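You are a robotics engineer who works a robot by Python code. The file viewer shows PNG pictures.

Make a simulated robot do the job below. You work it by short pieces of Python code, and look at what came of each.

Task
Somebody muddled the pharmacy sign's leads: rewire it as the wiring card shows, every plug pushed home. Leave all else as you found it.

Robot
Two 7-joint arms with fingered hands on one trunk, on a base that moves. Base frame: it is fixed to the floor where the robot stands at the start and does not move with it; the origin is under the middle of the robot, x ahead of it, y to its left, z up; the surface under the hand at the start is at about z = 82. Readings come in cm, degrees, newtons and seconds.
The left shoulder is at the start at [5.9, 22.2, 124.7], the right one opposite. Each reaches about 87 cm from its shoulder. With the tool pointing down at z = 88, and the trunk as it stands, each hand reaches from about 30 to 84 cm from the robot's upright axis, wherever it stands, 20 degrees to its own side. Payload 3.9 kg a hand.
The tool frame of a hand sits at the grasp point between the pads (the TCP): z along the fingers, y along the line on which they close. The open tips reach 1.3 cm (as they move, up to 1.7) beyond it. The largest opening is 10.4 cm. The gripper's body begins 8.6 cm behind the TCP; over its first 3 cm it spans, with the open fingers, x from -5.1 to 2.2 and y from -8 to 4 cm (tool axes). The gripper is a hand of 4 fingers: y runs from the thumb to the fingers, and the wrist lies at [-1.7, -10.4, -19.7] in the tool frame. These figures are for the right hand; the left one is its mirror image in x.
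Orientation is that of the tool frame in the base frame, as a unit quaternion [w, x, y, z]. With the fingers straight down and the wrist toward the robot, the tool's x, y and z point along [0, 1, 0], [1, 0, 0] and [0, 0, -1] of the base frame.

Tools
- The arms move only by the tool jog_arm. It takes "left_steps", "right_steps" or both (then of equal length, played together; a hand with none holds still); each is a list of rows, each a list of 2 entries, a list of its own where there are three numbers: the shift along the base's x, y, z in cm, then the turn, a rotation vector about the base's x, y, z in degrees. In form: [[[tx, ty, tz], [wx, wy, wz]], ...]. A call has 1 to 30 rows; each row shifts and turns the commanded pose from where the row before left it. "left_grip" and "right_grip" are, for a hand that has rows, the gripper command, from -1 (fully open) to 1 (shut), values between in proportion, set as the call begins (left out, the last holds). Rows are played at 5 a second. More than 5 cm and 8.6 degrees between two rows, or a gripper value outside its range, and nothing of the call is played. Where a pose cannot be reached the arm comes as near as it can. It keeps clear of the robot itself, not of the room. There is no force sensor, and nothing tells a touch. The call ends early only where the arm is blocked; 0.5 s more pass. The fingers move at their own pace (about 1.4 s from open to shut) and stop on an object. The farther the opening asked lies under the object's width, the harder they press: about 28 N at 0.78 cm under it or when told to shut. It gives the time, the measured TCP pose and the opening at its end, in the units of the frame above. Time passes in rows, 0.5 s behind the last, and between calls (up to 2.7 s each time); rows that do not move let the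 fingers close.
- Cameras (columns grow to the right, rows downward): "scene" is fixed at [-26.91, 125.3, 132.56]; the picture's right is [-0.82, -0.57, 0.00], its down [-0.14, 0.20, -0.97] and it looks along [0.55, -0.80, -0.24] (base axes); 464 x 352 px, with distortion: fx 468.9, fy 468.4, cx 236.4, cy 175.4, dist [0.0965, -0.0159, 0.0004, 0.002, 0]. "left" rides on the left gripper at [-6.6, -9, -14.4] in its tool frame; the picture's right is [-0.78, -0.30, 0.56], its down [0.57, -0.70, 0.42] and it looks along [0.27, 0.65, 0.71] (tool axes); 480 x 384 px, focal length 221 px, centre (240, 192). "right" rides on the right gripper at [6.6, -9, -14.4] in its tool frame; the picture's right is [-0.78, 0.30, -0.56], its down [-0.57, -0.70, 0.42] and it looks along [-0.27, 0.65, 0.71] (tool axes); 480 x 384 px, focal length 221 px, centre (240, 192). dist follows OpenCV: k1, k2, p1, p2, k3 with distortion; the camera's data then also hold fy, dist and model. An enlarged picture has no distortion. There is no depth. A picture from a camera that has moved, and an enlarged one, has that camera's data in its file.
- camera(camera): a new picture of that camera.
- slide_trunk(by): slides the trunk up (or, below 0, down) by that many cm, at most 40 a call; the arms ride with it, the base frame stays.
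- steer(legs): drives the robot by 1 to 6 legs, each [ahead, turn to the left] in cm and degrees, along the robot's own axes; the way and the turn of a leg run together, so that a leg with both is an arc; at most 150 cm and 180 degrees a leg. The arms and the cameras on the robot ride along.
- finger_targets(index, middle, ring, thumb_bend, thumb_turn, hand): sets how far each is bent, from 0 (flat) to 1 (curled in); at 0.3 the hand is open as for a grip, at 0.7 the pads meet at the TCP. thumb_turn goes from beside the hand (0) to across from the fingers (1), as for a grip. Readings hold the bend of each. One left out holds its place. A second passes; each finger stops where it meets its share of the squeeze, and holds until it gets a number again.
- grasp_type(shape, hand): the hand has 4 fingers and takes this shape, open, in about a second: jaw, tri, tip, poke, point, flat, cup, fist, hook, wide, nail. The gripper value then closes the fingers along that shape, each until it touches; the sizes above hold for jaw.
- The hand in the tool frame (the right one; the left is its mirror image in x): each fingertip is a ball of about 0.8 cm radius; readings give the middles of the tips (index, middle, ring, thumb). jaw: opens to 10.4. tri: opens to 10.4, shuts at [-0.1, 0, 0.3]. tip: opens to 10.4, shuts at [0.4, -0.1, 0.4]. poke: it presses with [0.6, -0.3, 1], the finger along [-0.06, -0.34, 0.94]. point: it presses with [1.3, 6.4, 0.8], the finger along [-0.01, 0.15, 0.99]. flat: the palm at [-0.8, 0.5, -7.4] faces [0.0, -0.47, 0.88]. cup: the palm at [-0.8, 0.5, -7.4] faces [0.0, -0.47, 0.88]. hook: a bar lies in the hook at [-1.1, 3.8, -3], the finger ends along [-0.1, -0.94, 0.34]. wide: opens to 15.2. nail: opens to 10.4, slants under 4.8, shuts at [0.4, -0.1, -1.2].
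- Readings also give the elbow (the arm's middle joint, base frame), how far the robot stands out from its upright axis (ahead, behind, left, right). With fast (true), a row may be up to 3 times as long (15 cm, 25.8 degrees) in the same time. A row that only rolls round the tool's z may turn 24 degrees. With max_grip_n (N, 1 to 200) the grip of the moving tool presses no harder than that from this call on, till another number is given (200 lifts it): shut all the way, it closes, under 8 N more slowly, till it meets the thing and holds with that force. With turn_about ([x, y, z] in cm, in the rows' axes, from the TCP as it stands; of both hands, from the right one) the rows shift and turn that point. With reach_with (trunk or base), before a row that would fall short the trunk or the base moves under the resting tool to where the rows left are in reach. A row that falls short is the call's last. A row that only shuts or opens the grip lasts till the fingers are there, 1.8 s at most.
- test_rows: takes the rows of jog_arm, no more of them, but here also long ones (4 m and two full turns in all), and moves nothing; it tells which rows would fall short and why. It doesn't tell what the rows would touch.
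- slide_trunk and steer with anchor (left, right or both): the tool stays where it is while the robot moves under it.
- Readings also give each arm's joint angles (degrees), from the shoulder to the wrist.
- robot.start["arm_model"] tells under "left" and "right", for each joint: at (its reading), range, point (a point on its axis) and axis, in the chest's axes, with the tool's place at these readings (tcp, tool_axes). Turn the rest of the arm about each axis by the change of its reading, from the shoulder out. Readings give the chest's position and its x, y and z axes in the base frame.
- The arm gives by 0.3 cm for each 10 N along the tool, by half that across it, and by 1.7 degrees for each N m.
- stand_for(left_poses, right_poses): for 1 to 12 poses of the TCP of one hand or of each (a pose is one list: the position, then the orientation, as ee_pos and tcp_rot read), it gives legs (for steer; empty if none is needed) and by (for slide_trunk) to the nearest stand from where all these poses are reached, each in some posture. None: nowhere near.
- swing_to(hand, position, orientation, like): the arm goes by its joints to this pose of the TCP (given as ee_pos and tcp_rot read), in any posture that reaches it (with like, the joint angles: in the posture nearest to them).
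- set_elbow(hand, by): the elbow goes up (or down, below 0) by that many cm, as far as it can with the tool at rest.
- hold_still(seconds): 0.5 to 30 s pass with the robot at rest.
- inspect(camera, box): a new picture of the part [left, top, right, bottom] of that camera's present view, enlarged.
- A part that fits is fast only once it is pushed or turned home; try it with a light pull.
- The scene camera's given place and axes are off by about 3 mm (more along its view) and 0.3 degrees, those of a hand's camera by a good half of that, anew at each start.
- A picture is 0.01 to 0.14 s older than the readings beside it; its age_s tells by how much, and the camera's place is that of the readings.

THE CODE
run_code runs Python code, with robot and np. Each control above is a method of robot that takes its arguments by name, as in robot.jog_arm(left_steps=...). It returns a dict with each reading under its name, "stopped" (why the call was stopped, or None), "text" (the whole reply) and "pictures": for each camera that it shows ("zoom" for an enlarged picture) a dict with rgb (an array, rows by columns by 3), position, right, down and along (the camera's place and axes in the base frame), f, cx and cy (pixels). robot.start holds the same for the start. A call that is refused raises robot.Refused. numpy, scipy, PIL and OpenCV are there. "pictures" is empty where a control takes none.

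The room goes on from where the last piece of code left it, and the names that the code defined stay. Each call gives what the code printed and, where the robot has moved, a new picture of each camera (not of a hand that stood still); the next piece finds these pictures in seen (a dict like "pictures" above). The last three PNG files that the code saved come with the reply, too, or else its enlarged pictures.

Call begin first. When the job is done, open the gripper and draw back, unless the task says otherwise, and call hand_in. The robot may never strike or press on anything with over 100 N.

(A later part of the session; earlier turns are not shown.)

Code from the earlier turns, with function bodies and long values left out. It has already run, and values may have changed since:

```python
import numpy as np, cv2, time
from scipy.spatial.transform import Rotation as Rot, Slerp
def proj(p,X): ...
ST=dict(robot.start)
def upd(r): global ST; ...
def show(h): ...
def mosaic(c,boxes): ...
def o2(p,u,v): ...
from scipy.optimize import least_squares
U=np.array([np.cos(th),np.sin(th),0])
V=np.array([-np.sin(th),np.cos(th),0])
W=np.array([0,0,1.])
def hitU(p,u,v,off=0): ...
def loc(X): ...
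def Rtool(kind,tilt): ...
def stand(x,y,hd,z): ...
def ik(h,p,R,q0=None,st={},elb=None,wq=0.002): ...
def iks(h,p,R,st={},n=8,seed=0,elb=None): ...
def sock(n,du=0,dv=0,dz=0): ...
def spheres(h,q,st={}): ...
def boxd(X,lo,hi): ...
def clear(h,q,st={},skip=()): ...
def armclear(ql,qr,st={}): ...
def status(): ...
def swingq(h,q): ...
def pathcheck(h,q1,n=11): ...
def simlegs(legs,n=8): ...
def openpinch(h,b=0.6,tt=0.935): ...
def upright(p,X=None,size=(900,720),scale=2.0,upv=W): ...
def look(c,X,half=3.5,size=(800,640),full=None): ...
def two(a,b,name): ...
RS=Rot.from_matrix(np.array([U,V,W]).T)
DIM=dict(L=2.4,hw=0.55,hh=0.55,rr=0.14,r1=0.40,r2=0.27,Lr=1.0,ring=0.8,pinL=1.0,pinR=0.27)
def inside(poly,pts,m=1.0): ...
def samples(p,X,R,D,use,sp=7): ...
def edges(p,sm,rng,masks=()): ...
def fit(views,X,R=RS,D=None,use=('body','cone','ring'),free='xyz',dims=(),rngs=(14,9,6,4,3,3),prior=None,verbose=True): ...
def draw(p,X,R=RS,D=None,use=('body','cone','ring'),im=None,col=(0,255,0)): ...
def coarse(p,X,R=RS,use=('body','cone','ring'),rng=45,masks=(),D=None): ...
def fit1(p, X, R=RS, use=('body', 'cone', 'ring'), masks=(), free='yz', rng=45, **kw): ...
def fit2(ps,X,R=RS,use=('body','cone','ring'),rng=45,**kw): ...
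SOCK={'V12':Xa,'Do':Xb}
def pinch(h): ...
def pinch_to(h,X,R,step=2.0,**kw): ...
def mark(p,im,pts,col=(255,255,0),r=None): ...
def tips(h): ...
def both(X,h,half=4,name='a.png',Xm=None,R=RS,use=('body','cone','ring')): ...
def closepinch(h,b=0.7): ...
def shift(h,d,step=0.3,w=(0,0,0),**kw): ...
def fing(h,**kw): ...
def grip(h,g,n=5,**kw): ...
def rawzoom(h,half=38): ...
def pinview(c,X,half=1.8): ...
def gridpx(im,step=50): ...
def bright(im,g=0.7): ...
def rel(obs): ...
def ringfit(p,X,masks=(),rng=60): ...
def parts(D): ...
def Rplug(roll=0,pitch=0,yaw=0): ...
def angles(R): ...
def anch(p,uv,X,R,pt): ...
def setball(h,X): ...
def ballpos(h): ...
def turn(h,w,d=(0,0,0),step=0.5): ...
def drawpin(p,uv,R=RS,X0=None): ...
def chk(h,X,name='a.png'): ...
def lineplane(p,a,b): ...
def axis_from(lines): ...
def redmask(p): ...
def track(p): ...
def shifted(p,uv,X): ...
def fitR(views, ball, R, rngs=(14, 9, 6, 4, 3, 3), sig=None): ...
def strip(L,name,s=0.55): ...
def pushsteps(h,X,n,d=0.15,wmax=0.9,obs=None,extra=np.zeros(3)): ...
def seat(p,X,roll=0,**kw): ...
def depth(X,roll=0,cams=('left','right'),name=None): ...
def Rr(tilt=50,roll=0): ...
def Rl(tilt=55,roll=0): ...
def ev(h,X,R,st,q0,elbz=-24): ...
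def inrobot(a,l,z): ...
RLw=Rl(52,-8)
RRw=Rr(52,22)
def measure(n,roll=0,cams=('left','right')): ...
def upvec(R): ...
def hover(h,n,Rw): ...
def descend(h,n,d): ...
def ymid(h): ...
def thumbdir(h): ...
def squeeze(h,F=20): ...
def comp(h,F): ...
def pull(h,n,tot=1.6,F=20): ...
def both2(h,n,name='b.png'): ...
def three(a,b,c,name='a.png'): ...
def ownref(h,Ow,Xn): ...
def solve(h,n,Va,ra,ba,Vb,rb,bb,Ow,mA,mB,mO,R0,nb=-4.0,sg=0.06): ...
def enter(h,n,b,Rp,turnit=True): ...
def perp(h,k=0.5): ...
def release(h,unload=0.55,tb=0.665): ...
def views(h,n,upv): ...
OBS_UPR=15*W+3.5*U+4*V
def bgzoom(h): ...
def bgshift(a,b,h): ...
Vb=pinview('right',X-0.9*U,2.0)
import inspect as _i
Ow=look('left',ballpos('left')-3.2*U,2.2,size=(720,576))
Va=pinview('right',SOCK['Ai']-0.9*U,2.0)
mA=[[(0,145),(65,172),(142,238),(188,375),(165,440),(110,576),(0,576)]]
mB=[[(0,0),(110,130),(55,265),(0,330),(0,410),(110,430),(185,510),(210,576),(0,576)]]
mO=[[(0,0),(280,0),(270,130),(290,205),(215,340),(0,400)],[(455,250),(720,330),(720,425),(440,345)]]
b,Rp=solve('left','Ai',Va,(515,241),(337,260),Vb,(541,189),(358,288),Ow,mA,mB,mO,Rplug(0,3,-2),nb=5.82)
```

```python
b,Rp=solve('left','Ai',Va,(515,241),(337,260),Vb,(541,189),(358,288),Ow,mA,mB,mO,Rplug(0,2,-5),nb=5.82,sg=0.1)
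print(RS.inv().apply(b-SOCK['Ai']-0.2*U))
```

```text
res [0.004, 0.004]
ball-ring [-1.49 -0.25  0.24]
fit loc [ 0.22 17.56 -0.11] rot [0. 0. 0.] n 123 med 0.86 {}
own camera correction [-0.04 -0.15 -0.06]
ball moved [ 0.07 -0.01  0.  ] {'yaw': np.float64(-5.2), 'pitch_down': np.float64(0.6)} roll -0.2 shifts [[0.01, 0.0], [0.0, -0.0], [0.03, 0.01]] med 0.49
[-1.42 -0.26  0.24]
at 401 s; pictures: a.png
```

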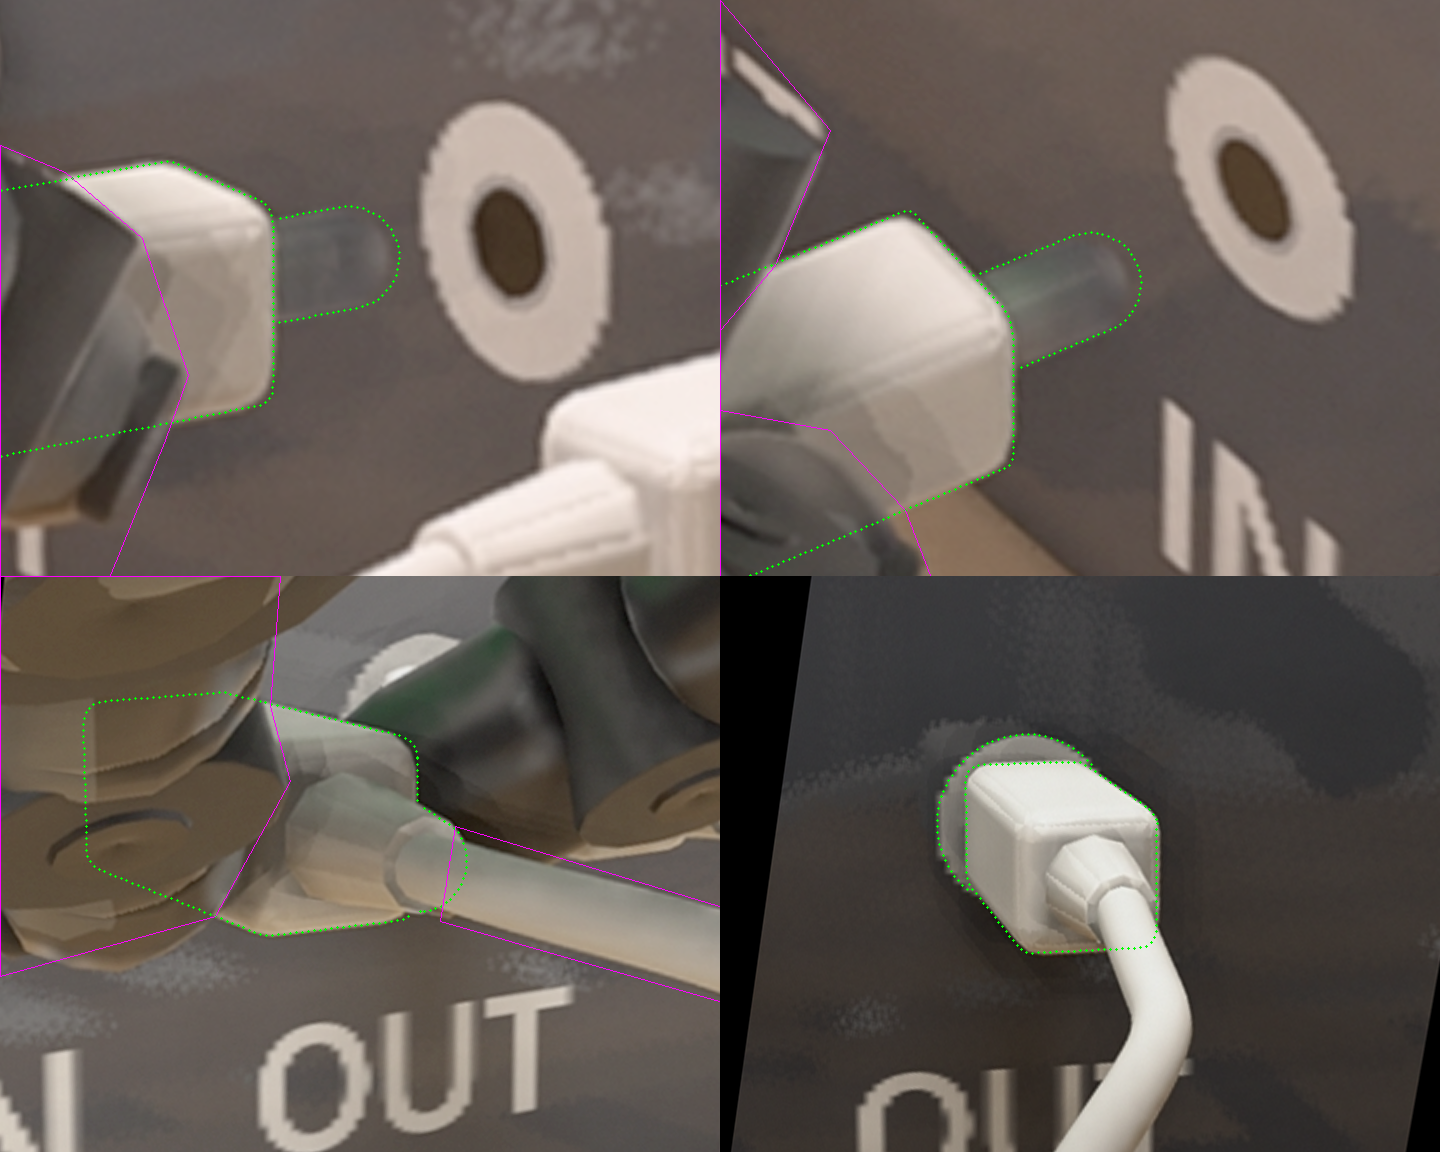

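```python
b=SOCK['Ai']+0.2*U+RS.apply([-1.45,-0.24,0.22])
enter('left','Ai',b,Rplug(0,1.5,-4.3))
upd(robot.hold_still(seconds=1.0))
Va,Vb,Ow=views('left','Ai',OBS_UPR)
```

```text
ball in tool [0.82 0.05 2.43]
left ball [-0.24 11.74 -0.1 ] [-0.79, 1.08, 0.3] [-0.46, -1.1, 0.27] 0.81
right pinch [-3.46 -3.26 20.8 ] tips [0.91, 2.02, 0.42] [0.85, -1.52, 0.28] 1.99
clear L (1.7, 'rail', 'curl') R (7.6, 'letters', 'tips') arms (15.5, 'knuck', 'tips')
right pinch [-7.43 -7.3   6.06] tips [0.91, 2.02, 0.42] [0.85, -1.52, 0.28] 1.99
at 407 s; pictures: scene, left, a.png
```

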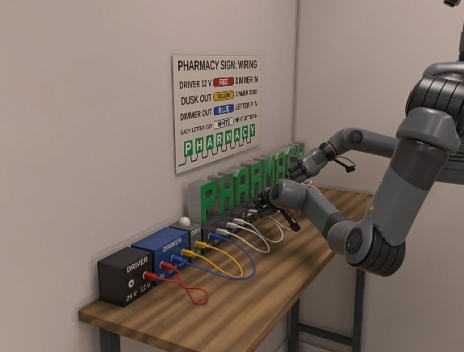

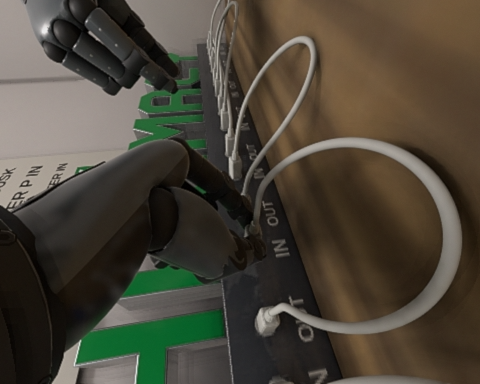

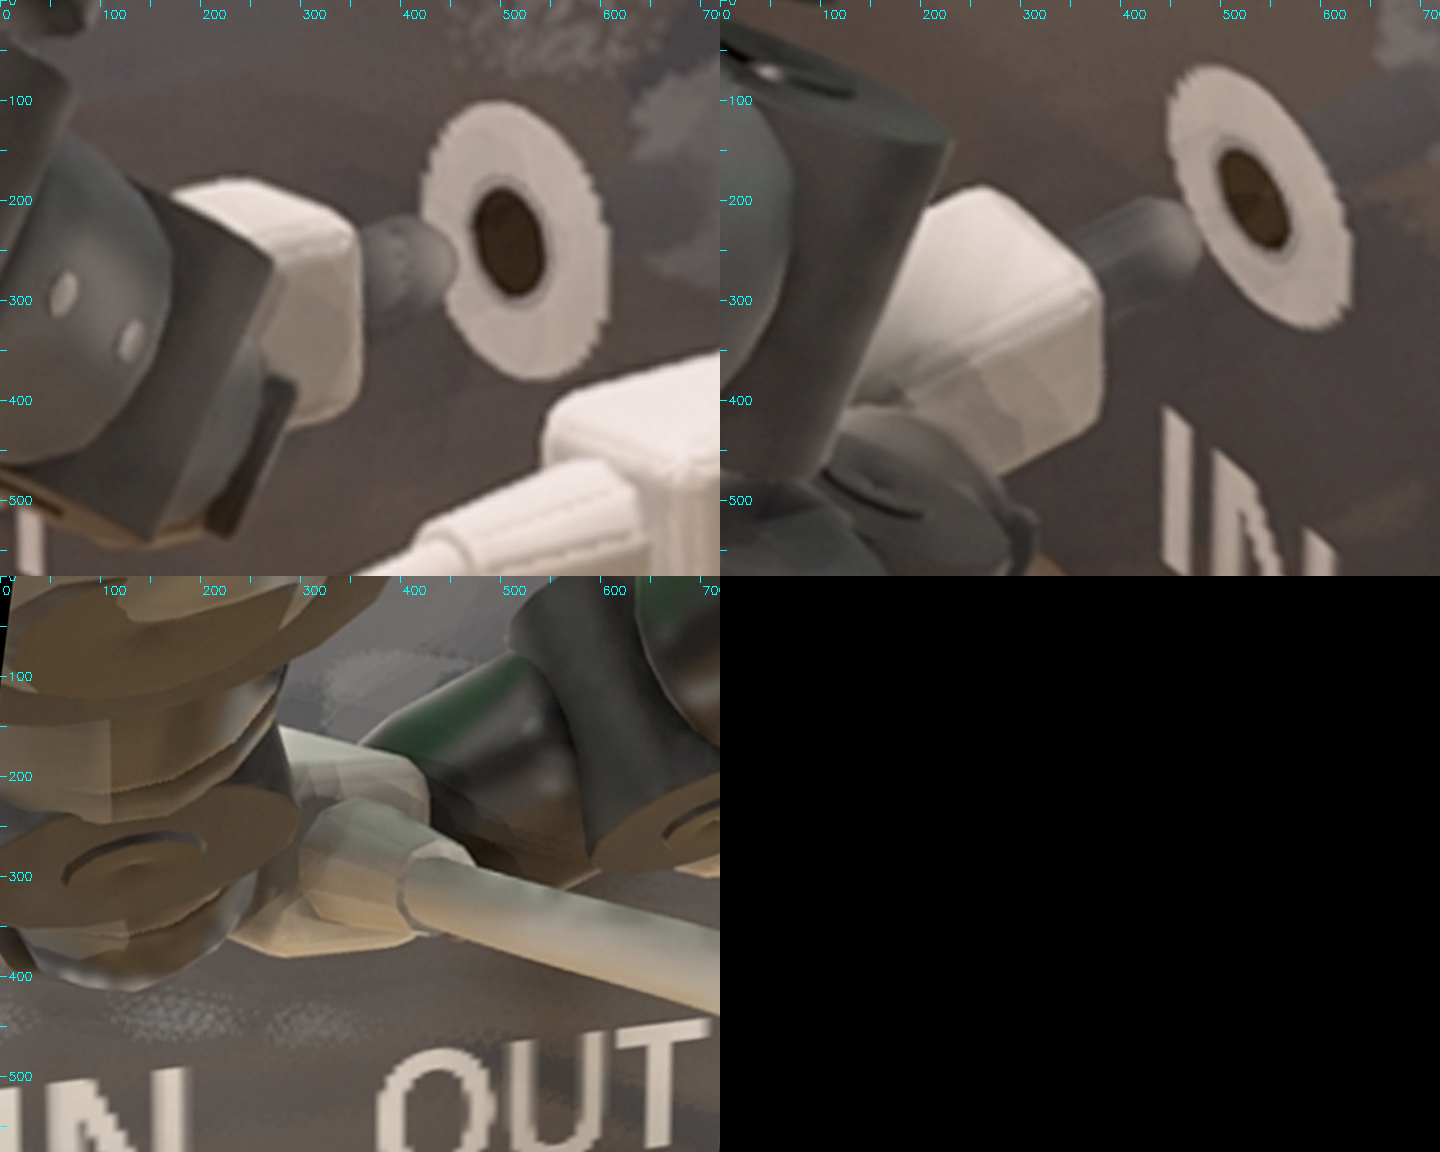

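```python
mA=[[(0,100),(175,188),(278,260),(265,345),(302,385),(240,576),(0,576)]]
mB=[[(0,0),(238,140),(140,400),(210,410),(320,510),(320,576),(0,576)]]
mO=[[(0,0),(295,0),(285,150),(305,225),(230,360),(0,420)],[(470,275),(720,355),(720,450),(455,370)]]
print(rel([(Va,(515,241),(406,266),SOCK['Ai']+0.2*U),(Vb,(541,198),(431,248),SOCK['Ai']+0.2*U)]))
b,Rp=solve('left','Ai',Va,(515,241),(406,266),Vb,(541,198),(431,248),Ow,mA,mB,mO,Rplug(0,0,-0.5),nb=5.82,sg=0.1)
print(RS.inv().apply(b-SOCK['Ai']-0.2*U))
```

```text
res [0.003, 0.003]
[-0.74  0.06 -0.02]
res [0.003, 0.003]
ball-ring [-0.74  0.06 -0.02]
fit loc [ 0.22 17.51 -0.16] rot [0. 0. 0.] n 112 med 0.56 {}
own camera correction [-0.02 -0.11 -0.02]
ball moved [ 0.08 -0.01  0.02] {'yaw': np.float64(-0.7), 'pitch_down': np.float64(-0.8)} roll -1.1 shifts [[0.01, 0.01], [0.01, -0.01], [0.09, -0.03]] med 0.53
[-0.66  0.04 -0.  ]
at 407 s; pictures: a.png
```

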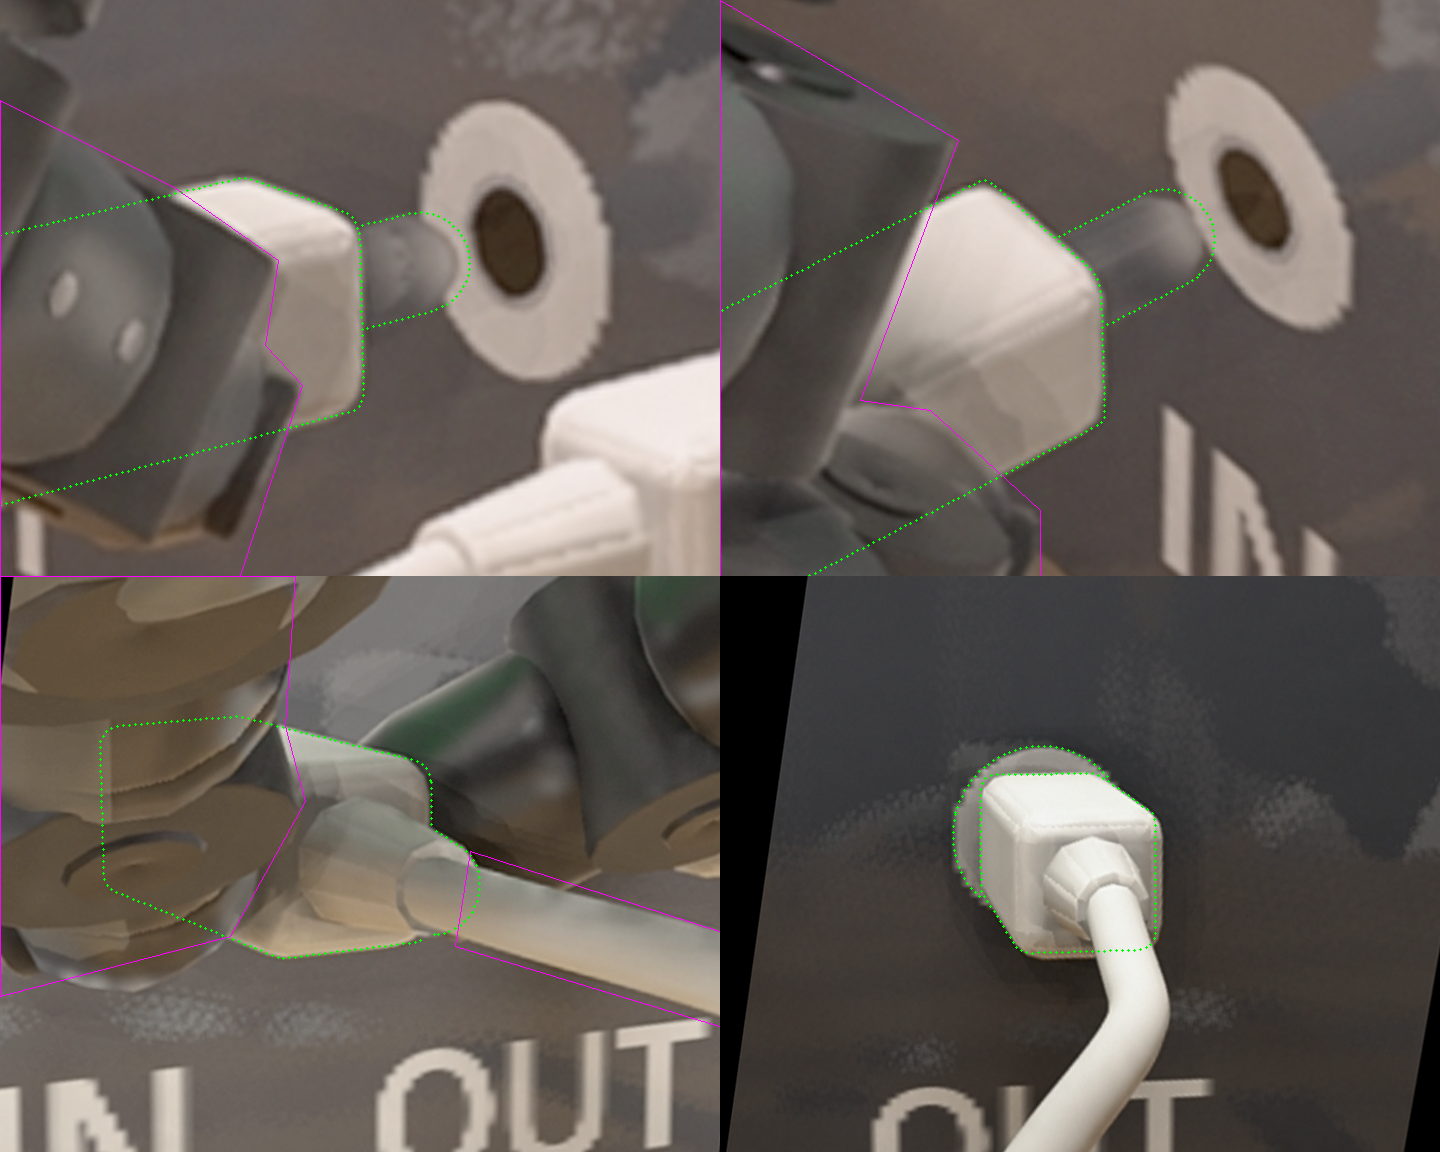

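```python
X=SOCK['Ai']
shift('left',0.35*U-0.04*V,0.1); L=[pinview('right',X-0.6*U)]
shift('left',0.38*U,0.1); L.append(pinview('right',X-0.6*U))
L+=pushsteps('left',X,3,extra=0.15*perp('left',0.6))
strip(L,'a.png')
```

```text
left pinch [-2.58 12.16 -0.29] tips [-0.79, 1.08, 0.3] [-0.46, -1.1, 0.27] 0.81
left pinch [-2.26 12.13 -0.28] tips [-0.79, 1.08, 0.3] [-0.38, -1.26, 0.37] 0.8
0 [-2.19 11.97 -0.41] 0.8 0.69 0.68 [-0.79, 1.08, 0.3] [-0.38, -1.26, 0.37]
1 [-2.04 11.99 -0.45] 0.8 0.69 0.68 [-0.79, 1.08, 0.3] [-0.57, -1.22, 0.23]
2 [-2.05 12.02 -0.24] 0.79 0.69 0.68 [-0.79, 1.08, 0.3] [-0.51, -1.08, 0.32]
at 412 s; pictures: scene, left, a.png
```

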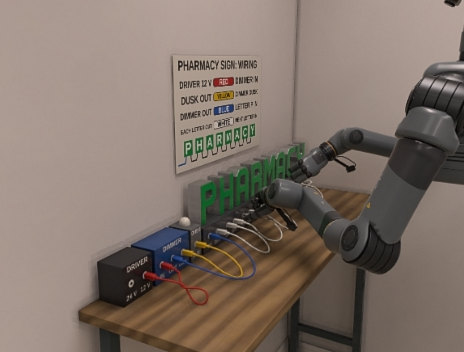

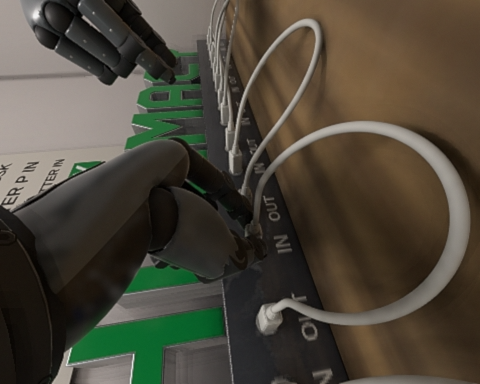

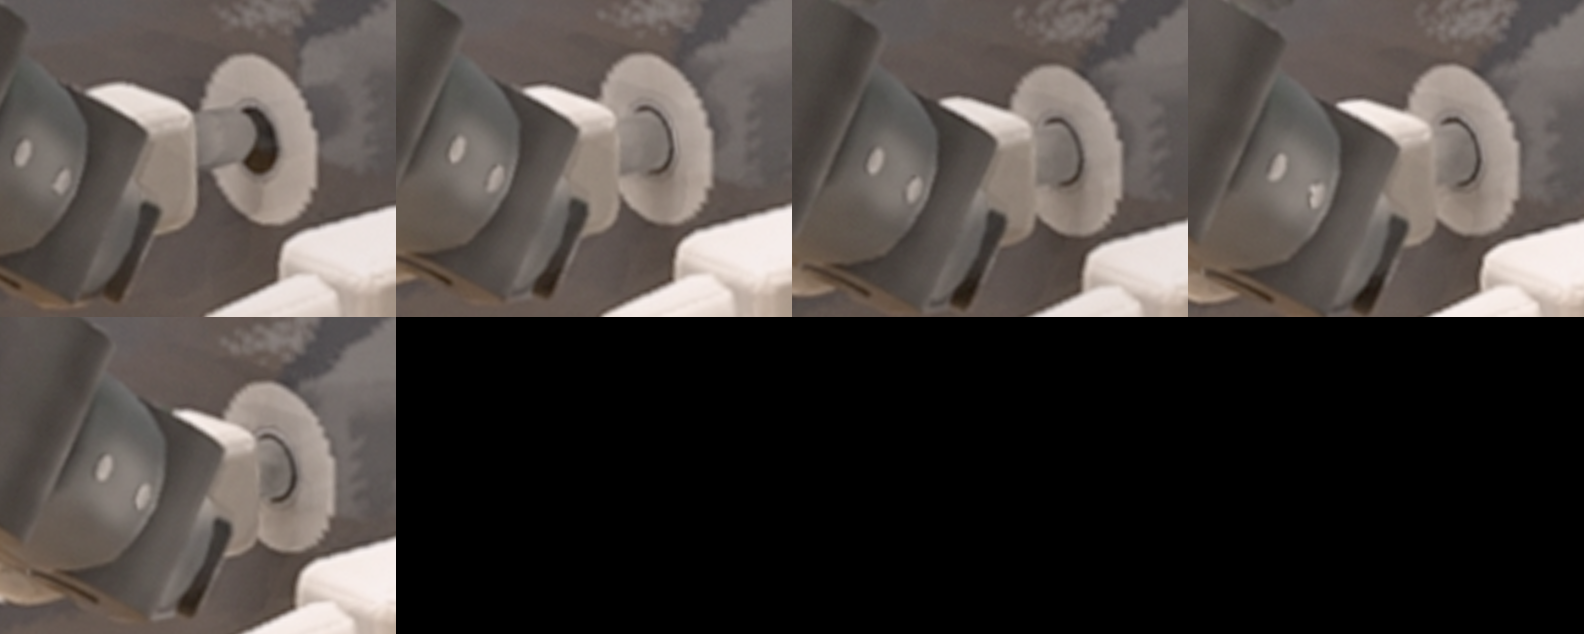

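```python
L=pushsteps('left',X,4,extra=0.15*perp('left',0.4))
strip(L,'a.png')
```

```text
0 [-2.01 12.02 -0.27] 0.79 0.69 0.68 [-0.79, 1.08, 0.3] [-0.51, -1.08, 0.32]
1 [-1.97 12.04 -0.39] 0.79 0.69 0.68 [-0.79, 1.08, 0.3] [-0.42, -1.17, 0.28]
2 [-1.86 11.96 -0.47] 0.79 0.69 0.68 [-0.79, 1.08, 0.3] [-0.42, -1.17, 0.28]
3 [-1.72 11.87 -0.59] 0.72 0.69 0.68 [-0.79, 1.08, 0.3] [-0.42, -1.17, 0.28]
at 415 s; pictures: scene, a.png
```

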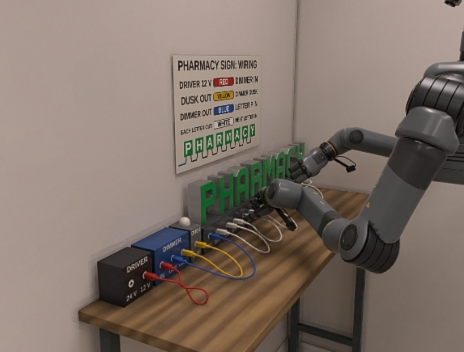

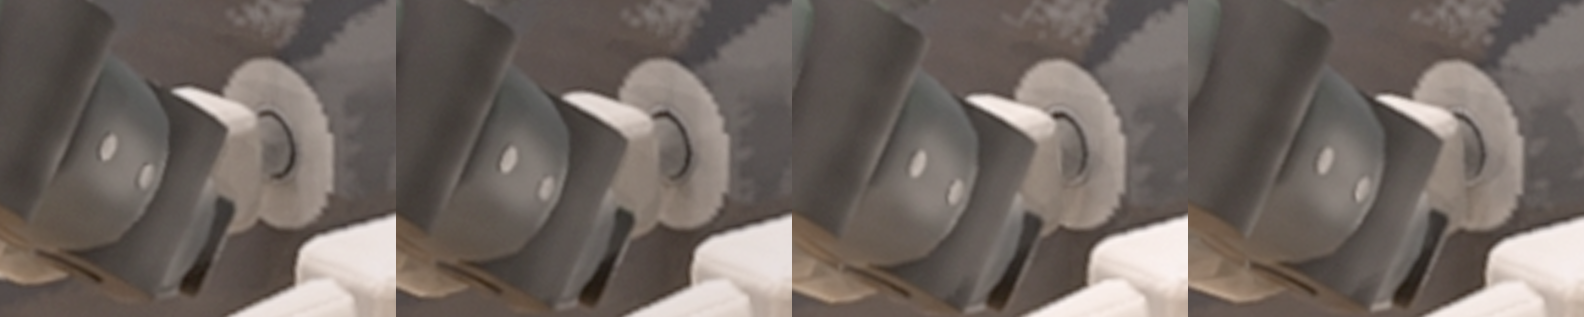

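```python
p,q=both2('left','Ai')
Ow2=look('left',ballpos('left')-3.2*U,2.2,size=(720,576))
two(gridpx(bright(Ow['rgb'])),gridpx(bright(Ow2['rgb'])),'a.png')
print(perp('left',1))
```

```text
[ 0.   -0.02 -0.29]
at 415 s; pictures: b.png, a.png
```

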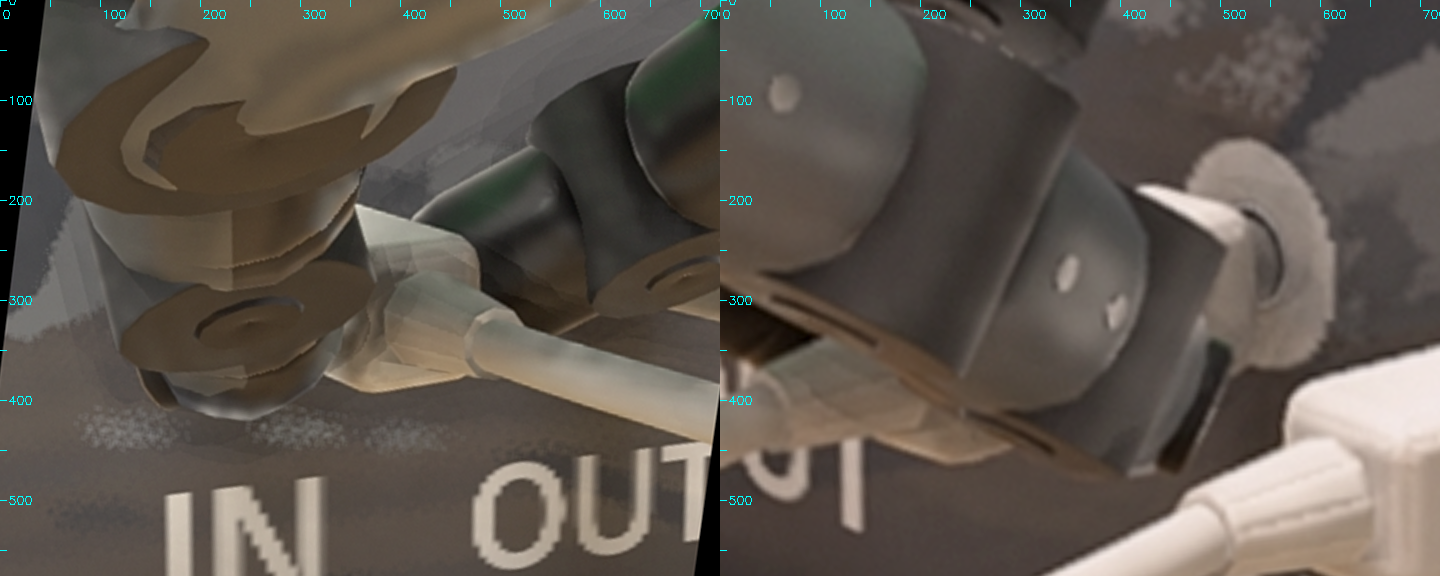

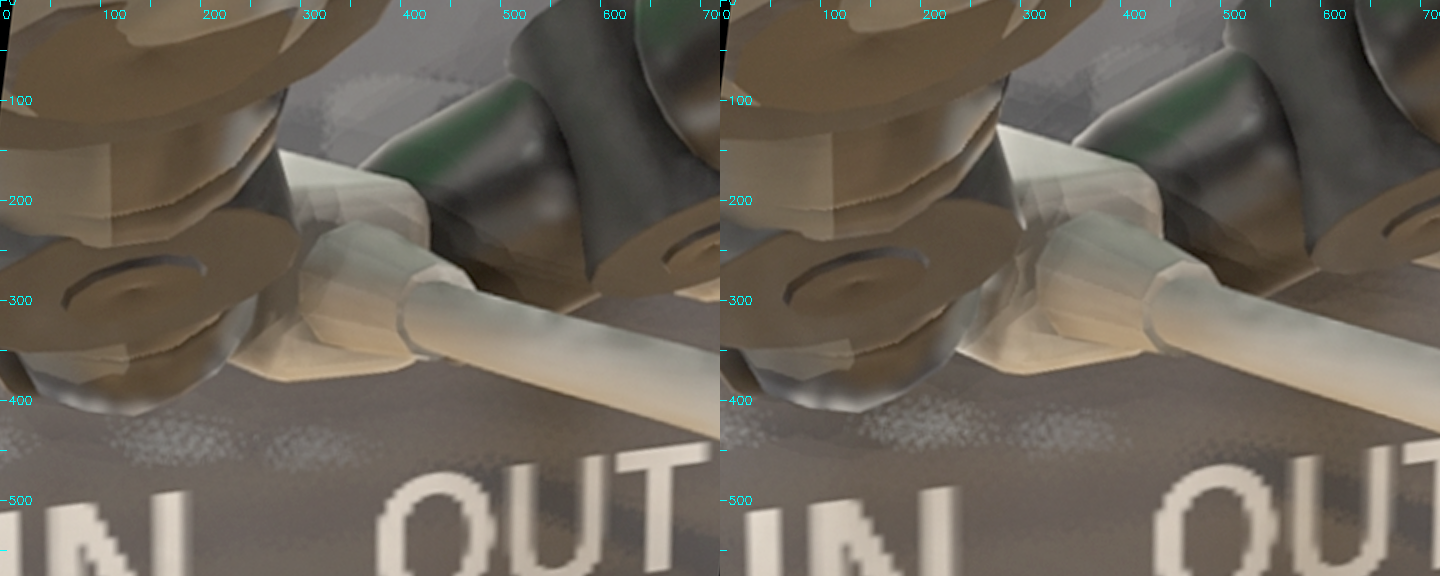

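```python
def tailfit(h,n,nb,masks,R0,du=-0.35,obs=None,omasks=()):
    X=SOCK[n]; p=look(h,X-2.6*U,2.4,size=(720,576)); p,imn=ownref(h,p,X+nb*V)
    piv=X+0.2*U; P=parts(DIM); R=R0
    def Xof(R,du): return piv+R.apply([du-0.2,0,0])
    vs=[(p,masks)]
    for rng in (16,10,6,4,3):
        data=[]
        for pp,mm in vs:
            sm=samples(pp,Xof(R,du),R,DIM,('body','cone')); ed,nn,ok,st=edges(pp,sm,rng,mm); sm=[s for s,o in zip(sm,ok) if o]
            data.append((pp,np.array([P[s[0]][s[1]]*(1-s[3])+P[s[0]][s[2]]*s[3] for s in sm]),ed[ok],nn[ok]))
        def f(v):
            R2=Rot.from_rotvec(v*0.3)*R
            return np.concatenate([((proj(pp,Xof(R2,du)+R2.apply(M))-ed)*nn).sum(1) for pp,M,ed,nn in data])
        s=least_squares(f,np.zeros(3),loss='cauchy',f_scale=max(2,rng/3),x_scale=0.05); R=Rot.from_rotvec(s.x*0.3)*R
    print(angles(R),'roll',(RS.inv()*R).as_rotvec(degrees=True)[0].round(1),'med',np.median(np.abs(s.fun)).round(2))
    im=draw(p,Xof(R,du),R,use=('body','cone'),im=bright(p['rgb']))
    for m in masks: cv2.polylines(im,[np.array(m,np.int32)],True,(255,0,255),1)
    two(gridpx(im),imn,'a.png'); return R
Rt=tailfit('left','Ai',5.82,[[(0,0),(310,0),(310,150),(330,240),(265,350),(0,420)],[(490,280),(720,355),(720,450),(475,370)]],Rplug(3,-3,4))
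```

```text
fit loc [ 0.22 17.52 -0.07] rot [0. 0. 0.] n 106 med 0.54 {}
own camera correction [-0.03 -0.12 -0.1 ]
{'yaw': np.float64(2.5), 'pitch_down': np.float64(-3.7)} roll -3.6 med 0.99
at 415 s; pictures: a.png
```

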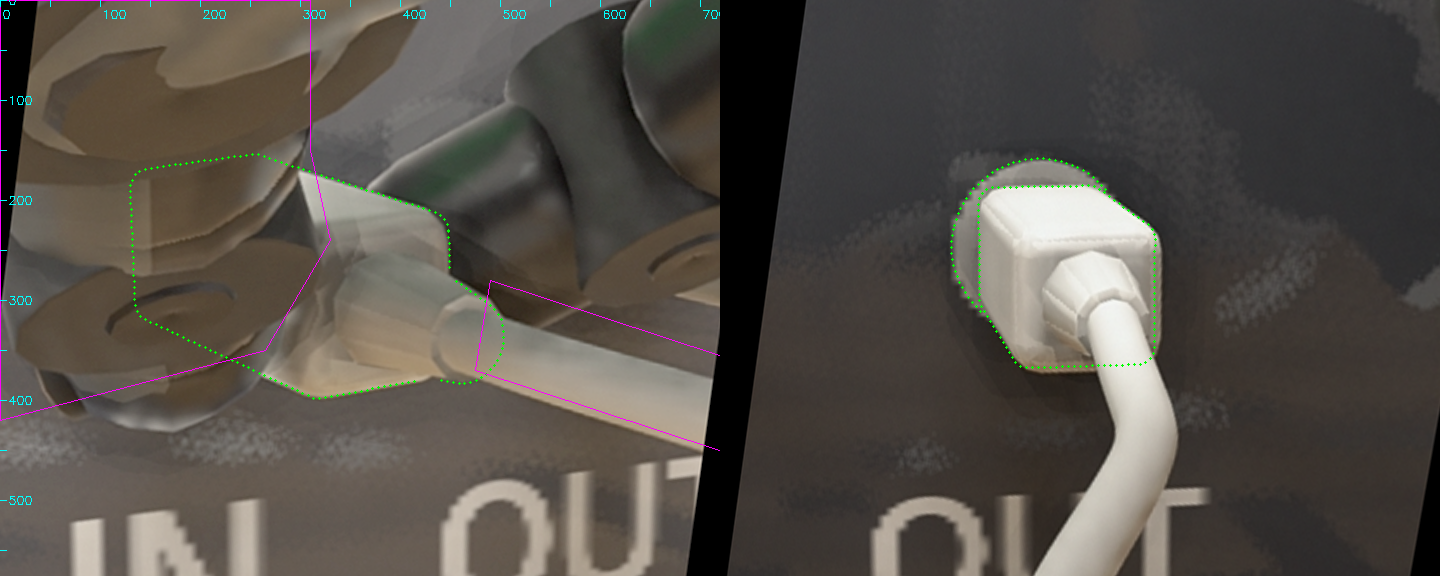

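```python
L=pushsteps('left',X,1,d=0.05,extra=0.09*V+0.14*W)
L+=pushsteps('left',X,2)
strip(L,'a.png',0.7)
```

```text
0 [-1.66 12.14 -0.39] 0.78 0.69 0.68 [-0.79, 1.08, 0.3] [-0.45, -1.04, 0.31]
0 [-1.38 12.11 -0.29] 0.78 0.69 0.68 [-0.79, 1.08, 0.3] [-0.45, -1.04, 0.31]
1 [-1.41 12.1  -0.37] 0.74 0.69 0.68 [-0.79, 1.08, 0.3] [-0.45, -1.04, 0.31]
at 417 s; pictures: scene, left, a.png
```

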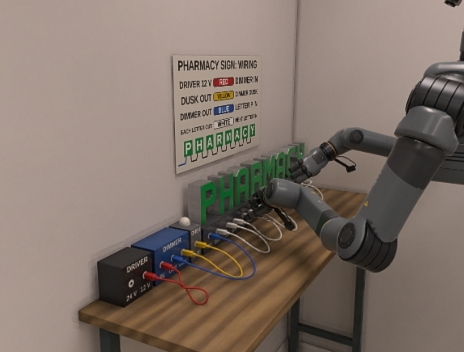

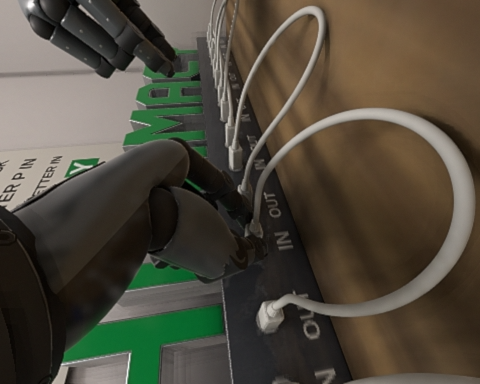

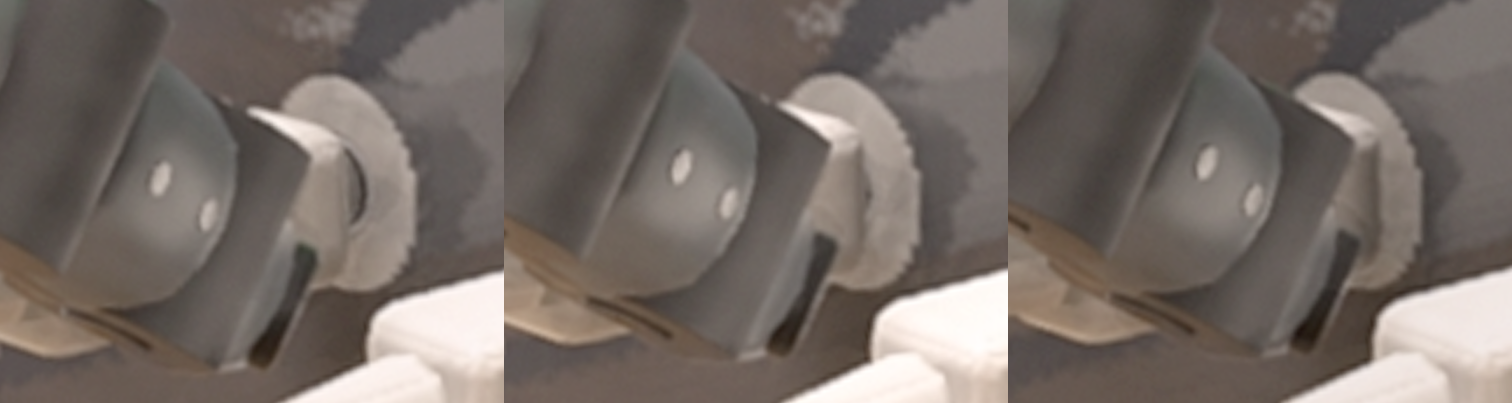

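```python
L=L[-1:]+pushsteps('left',X,2,extra=0.02*W)
strip(L,'a.png',0.7)
```

```text
0 [-1.42 11.98 -0.18] 0.74 0.69 0.68 [-0.79, 1.08, 0.3] [-0.65, -1.03, 0.28]
1 [-1.43 12.   -0.18] 0.74 0.69 0.68 [-0.79, 1.08, 0.3] [-0.65, -1.03, 0.28]
at 418 s; pictures: scene, a.png
```

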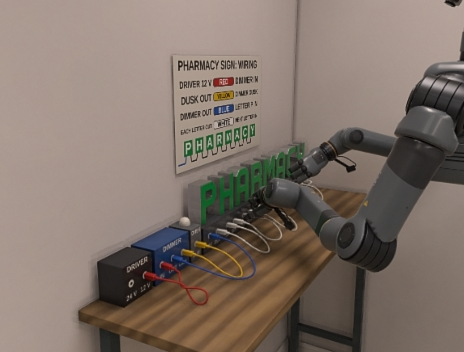

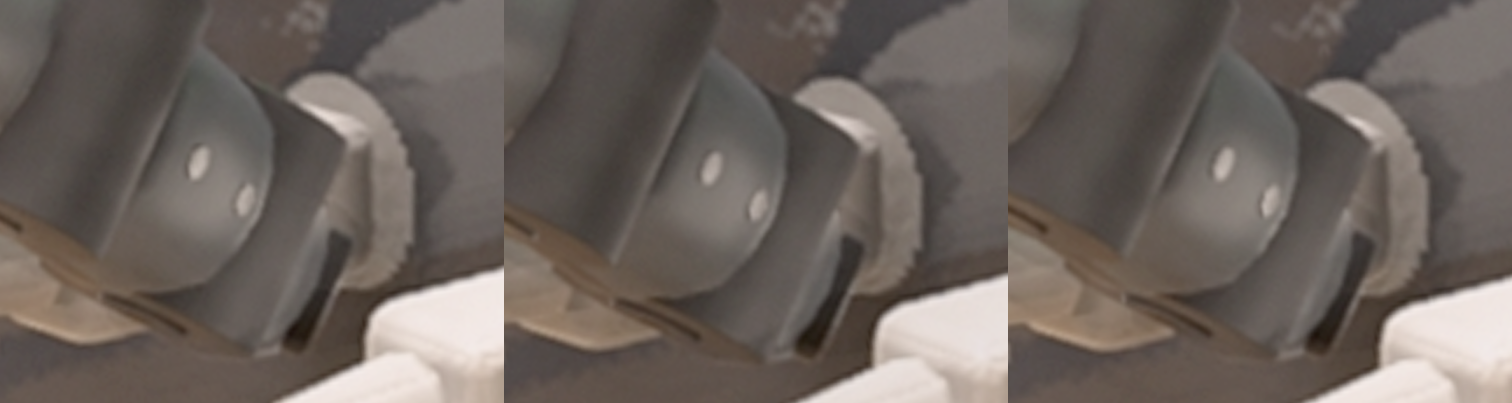

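```python
release('left',unload=0.75)
pinch_to('left',X+19*V-7.5*U+6*W,Rl(52,0),step=2.5); status()
upd(robot.hold_still(seconds=0.5))
ims=depth(X,-5,name='Ai'); two(*ims,'a.png')
```

```text
left pinch [-1.41 12.22 -0.25] tips [-0.72, 1.15, 0.27] [-0.46, -1.1, 0.3] 0.79
{'index': 0.61, 'thumb_bend': 0.665} [0.61, 0.95, 0.97, 0.65, 0.95] [-0.93, 2.06, 0.41] [-0.86, -1.55, 0.32] 1.99 pinch [-1.28 12.28 -0.13]
left pinch [-1.61 12.21  0.22] tips [-0.87, 1.9, 0.4] [-0.86, -1.55, 0.32] 1.95
left pinch [-3.2  12.44  3.29] tips [-0.87, 1.9, 0.4] [-0.86, -1.55, 0.32] 1.95
clear L (6.3, 'rail', 'tips') R (6.5, 'rail', 'tips') arms (25.6, 'knuck', 'knuck')
res [0.009, 0.009]
Ai middle of body from ring [-1.5  -0.01  0.02]
at 425 s; pictures: scene, left, a.png
```

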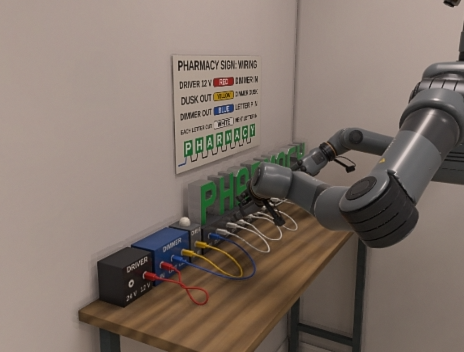

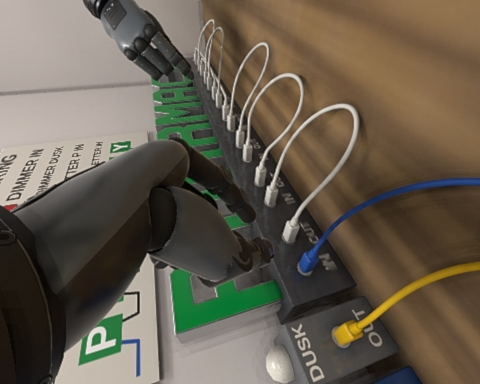

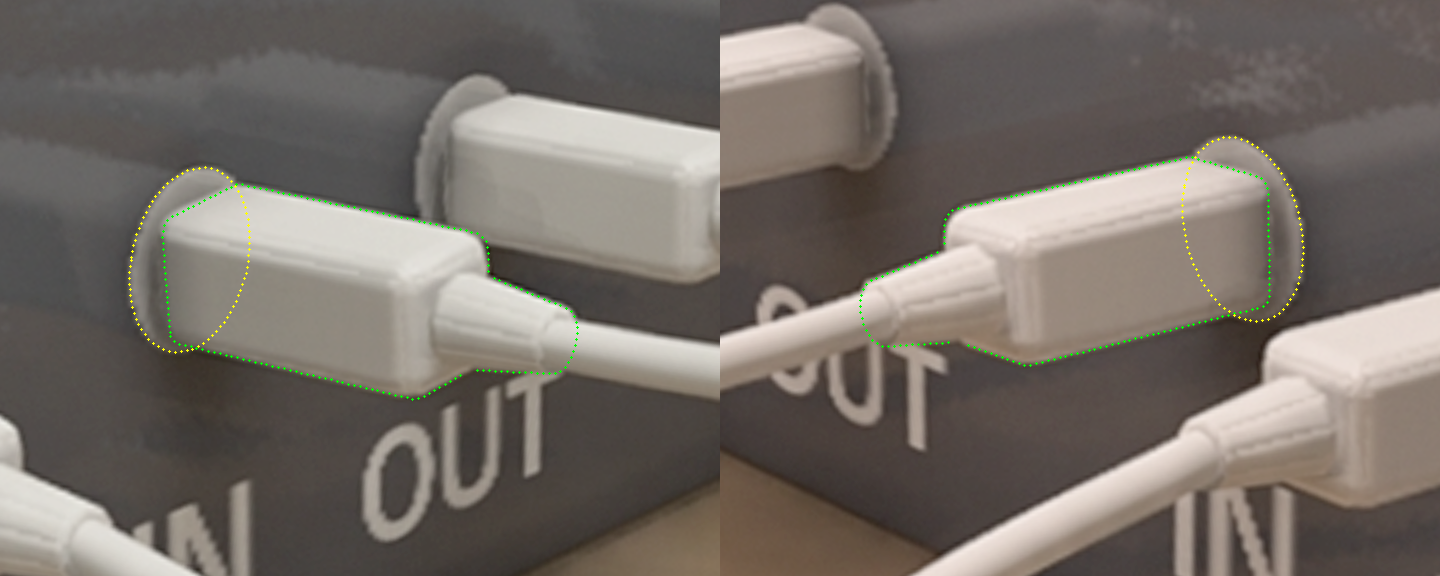

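```python
qL0=np.array(ST['left_joint angles']); qR0=np.array(ST['right_joint angles'])
def table(st):
    for h,n,R,off in [('left','Mi',RLw,(-1.3,0,0)),('left','Ci',RLw,(-1.3,0,0)),('left','Yi',RLw,(-1.3,0,0)),('left','Mi',RLw,(-7.5,19,6)),
                      ('right','Mi',RRw,(-1.3,0,0)),('right','Ci',RRw,(-1.3,0,0)),('right','Yi',Rr(52,30),(-1.3,0,0)),('right','Mi',Rr(50,10),(-7.5,-19,6)),('right','Bi',Rr(50,30),(-7.5,-19,6))]:
        q,e,pts,sd=ev(h,sock(n,*off),R,st,qL0 if h=='left' else qR0)
        print('  ',h[0],n,off,'err',round(e,2),'q',q.round(0).tolist(),'side',sd,'elb',pts[3].round(0).tolist())
for s in [(-10,7,-18,120),(-9,6,-20,120)]:
    print(s); table(stand(*s))
```

```text
(-10, 7, -18, 120)
   l Mi (-1.3, 0, 0) err 0.0 q [15.0, 24.0, -45.0, 104.0, -14.0, -41.0, -12.0] side (np.float64(36.1), 'knuck') elb [16.0, 32.0, 94.0]
   l Ci (-1.3, 0, 0) err 0.01 q [42.0, -1.0, -53.0, 62.0, -22.0, -38.0, 5.0] side (np.float64(16.6), 'knuck') elb [21.0, 15.0, 99.0]
   l Yi (-1.3, 0, 0) err 0.07 q [79.0, -21.0, -143.0, 13.0, 40.0, -19.0, 57.0] side (np.float64(6.9), 'knuck') elb [20.0, 3.0, 110.0]
   l Mi (-7.5, 19, 6) err 0.03 q [-20.0, 43.0, -23.0, 142.0, 2.0, -39.0, -29.0] side (np.float64(55.1), 'knuck') elb [2.0, 46.0, 99.0]
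   r Mi (-1.3, 0, 0) err 0.0 q [26.0, 16.0, -41.0, 101.0, 32.0, -61.0, -88.0] side (np.float64(19.6), 'upper') elb [3.0, -26.0, 96.0]
   r Ci (-1.3, 0, 0) err 0.0 q [25.0, 19.0, -14.0, 92.0, 50.0, -70.0, -118.0] side (np.float64(12.0), 'fore') elb [3.0, -28.0, 96.0]
   r Yi (-1.3, 0, 0) err 0.0 q [30.0, 20.0, -6.0, 82.0, 48.0, -73.0, -131.0] side (np.float64(4.0), 'cam') elb [4.0, -29.0, 98.0]
   r Mi (-7.5, -19, 6) err 0.0 q [20.0, 19.0, -3.0, 107.0, 60.0, -84.0, -110.0] side (np.float64(9.1), 'fore') elb [-0.0, -28.0, 95.0]
   r Bi (-7.5, -19, 6) err 0.0 q [23.0, 20.0, 0.0, 102.0, 46.0, -87.0, -125.0] side (np.float64(4.8), 'cam') elb [1.0, -29.0, 96.0]
(-9, 6, -20, 120)
   l Mi (-1.3, 0, 0) err 0.0 q [11.0, 27.0, -43.0, 109.0, -15.0, -41.0, -12.0] side (np.float64(36.1), 'knuck') elb [16.0, 32.0, 94.0]
   l Ci (-1.3, 0, 0) err 0.01 q [38.0, 3.0, -53.0, 70.0, -23.0, -41.0, 4.0] side (np.float64(16.6), 'knuck') elb [22.0, 15.0, 98.0]
   l Yi (-1.3, 0, 0) err 0.03 q [60.0, -12.0, -62.0, 31.0, -22.0, -31.0, 25.0] side (np.float64(6.9), 'knuck') elb [22.0, 5.0, 106.0]
   l Mi (-7.5, 19, 6) err 0.04 q [-24.0, 62.0, -23.0, 142.0, -14.0, -31.0, -0.0] side (np.float64(55.1), 'knuck') elb [7.0, 50.0, 106.0]
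   r Mi (-1.3, 0, 0) err 0.0 q [27.0, 15.0, -44.0, 101.0, 31.0, -60.0, -86.0] side (np.float64(18.7), 'upper') elb [4.0, -27.0, 96.0]
   r Ci (-1.3, 0, 0) err 0.0 q [25.0, 19.0, -18.0, 94.0, 49.0, -69.0, -116.0] side (np.float64(12.0), 'fore') elb [2.0, -29.0, 96.0]
   r Yi (-1.3, 0, 0) err 0.0 q [29.0, 19.0, -9.0, 84.0, 48.0, -72.0, -129.0] side (np.float64(4.0), 'cam') elb [4.0, -31.0, 98.0]
   r Mi (-7.5, -19, 6) err 0.0 q [20.0, 19.0, -6.0, 109.0, 59.0, -82.0, -108.0] side (np.float64(9.1), 'fore') elb [-1.0, -30.0, 95.0]
   r Bi (-7.5, -19, 6) err 0.0 q [23.0, 20.0, -3.0, 103.0, 46.0, -86.0, -123.0] side (np.float64(4.8), 'cam') elb [1.0, -30.0, 96.0]
at 425 s; pictures: none, as the robot has not moved
```

```python
pinch_to('left',sock('Ai',-11,12,12),Rl(52,-8),step=2.5)
pinch_to('right',sock('Ai',-16,-10,12),Rr(50,10),step=2.5)
status(); show('left'); show('right')
simlegs([[0,-22],[4,0]])
```

```text
clear L (11.6, 'letters', 'tips') R (15.8, 'table', 'tips') arms (10.6, 'knuck', 'knuck')
left [36.22 22.69 99.61] axes [[0.603, 0.167, 0.78], [0.095, -0.986, 0.138], [0.792, -0.009, -0.611]] w 1.95 j [0.2, 57.2, -30.4, 139.0, 29.0, -32.9, -38.9] elb [-6.77, 54.74, 107.19]
right [33.51  1.03 99.14] axes [[-0.627, -0.198, -0.754], [-0.098, 0.98, -0.176], [0.773, -0.037, -0.633]] w 1.99 j [-10.9, 2.0, -23.1, 143.6, 15.8, -83.6, -89.2] elb [-7.74, -13.5, 95.17]
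[0, -22] -> -13.4 8.6 -18.3 (10.7, 'letters', 'tips') (15.8, 'table', 'tips') leg 61.9
[4, 0] -> -9.6 7.4 -18.3 (8.1, 'letters', 'tips') (15.8, 'table', 'tips') leg 61.2
at 429 s; pictures: scene, right, left
```

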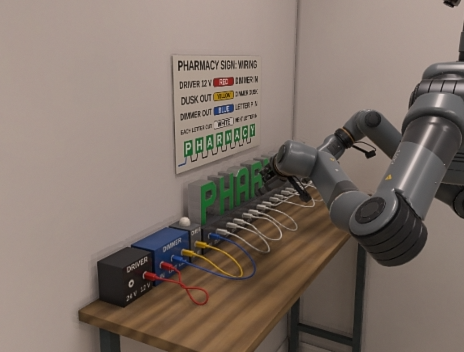

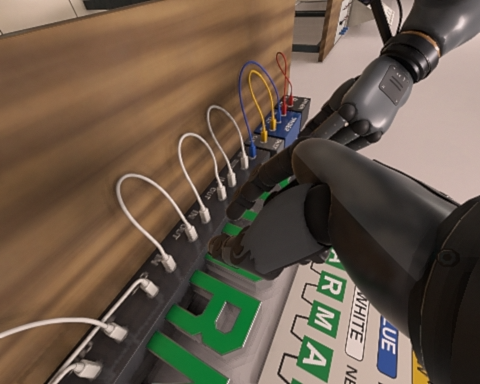

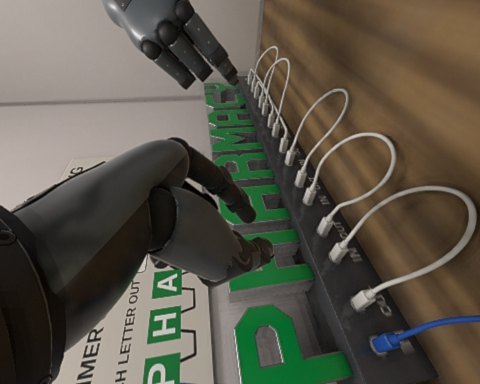

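```python
r=upd(robot.steer(legs=[[0,-22],[4,0]])); print(r['robot x, y, heading'],r['chest position'],r['stands out']); status()
r=upd(robot.slide_trunk(by=120-ST['chest position'][2])); print(r['chest position']); status()
print(loc(pinch('left')),loc(pinch('right')))
```

```text
[-9.75, 7.34, -18.2] [-9.83, 7.44, 124.02] [51.5, 24.1, 53.5, 28.7]
clear L (8.3, 'letters', 'tips') R (15.8, 'table', 'tips') arms (10.7, 'knuck', 'knuck')
[-9.85, 7.34, 120.27]
clear L (7.7, 'rail', 'tips') R (11.8, 'table', 'tips') arms (10.7, 'knuck', 'knuck')
[-7.5   2.9   8.14] [-20.25 -16.33   7.78]
at 433 s; pictures: scene, right, left
```

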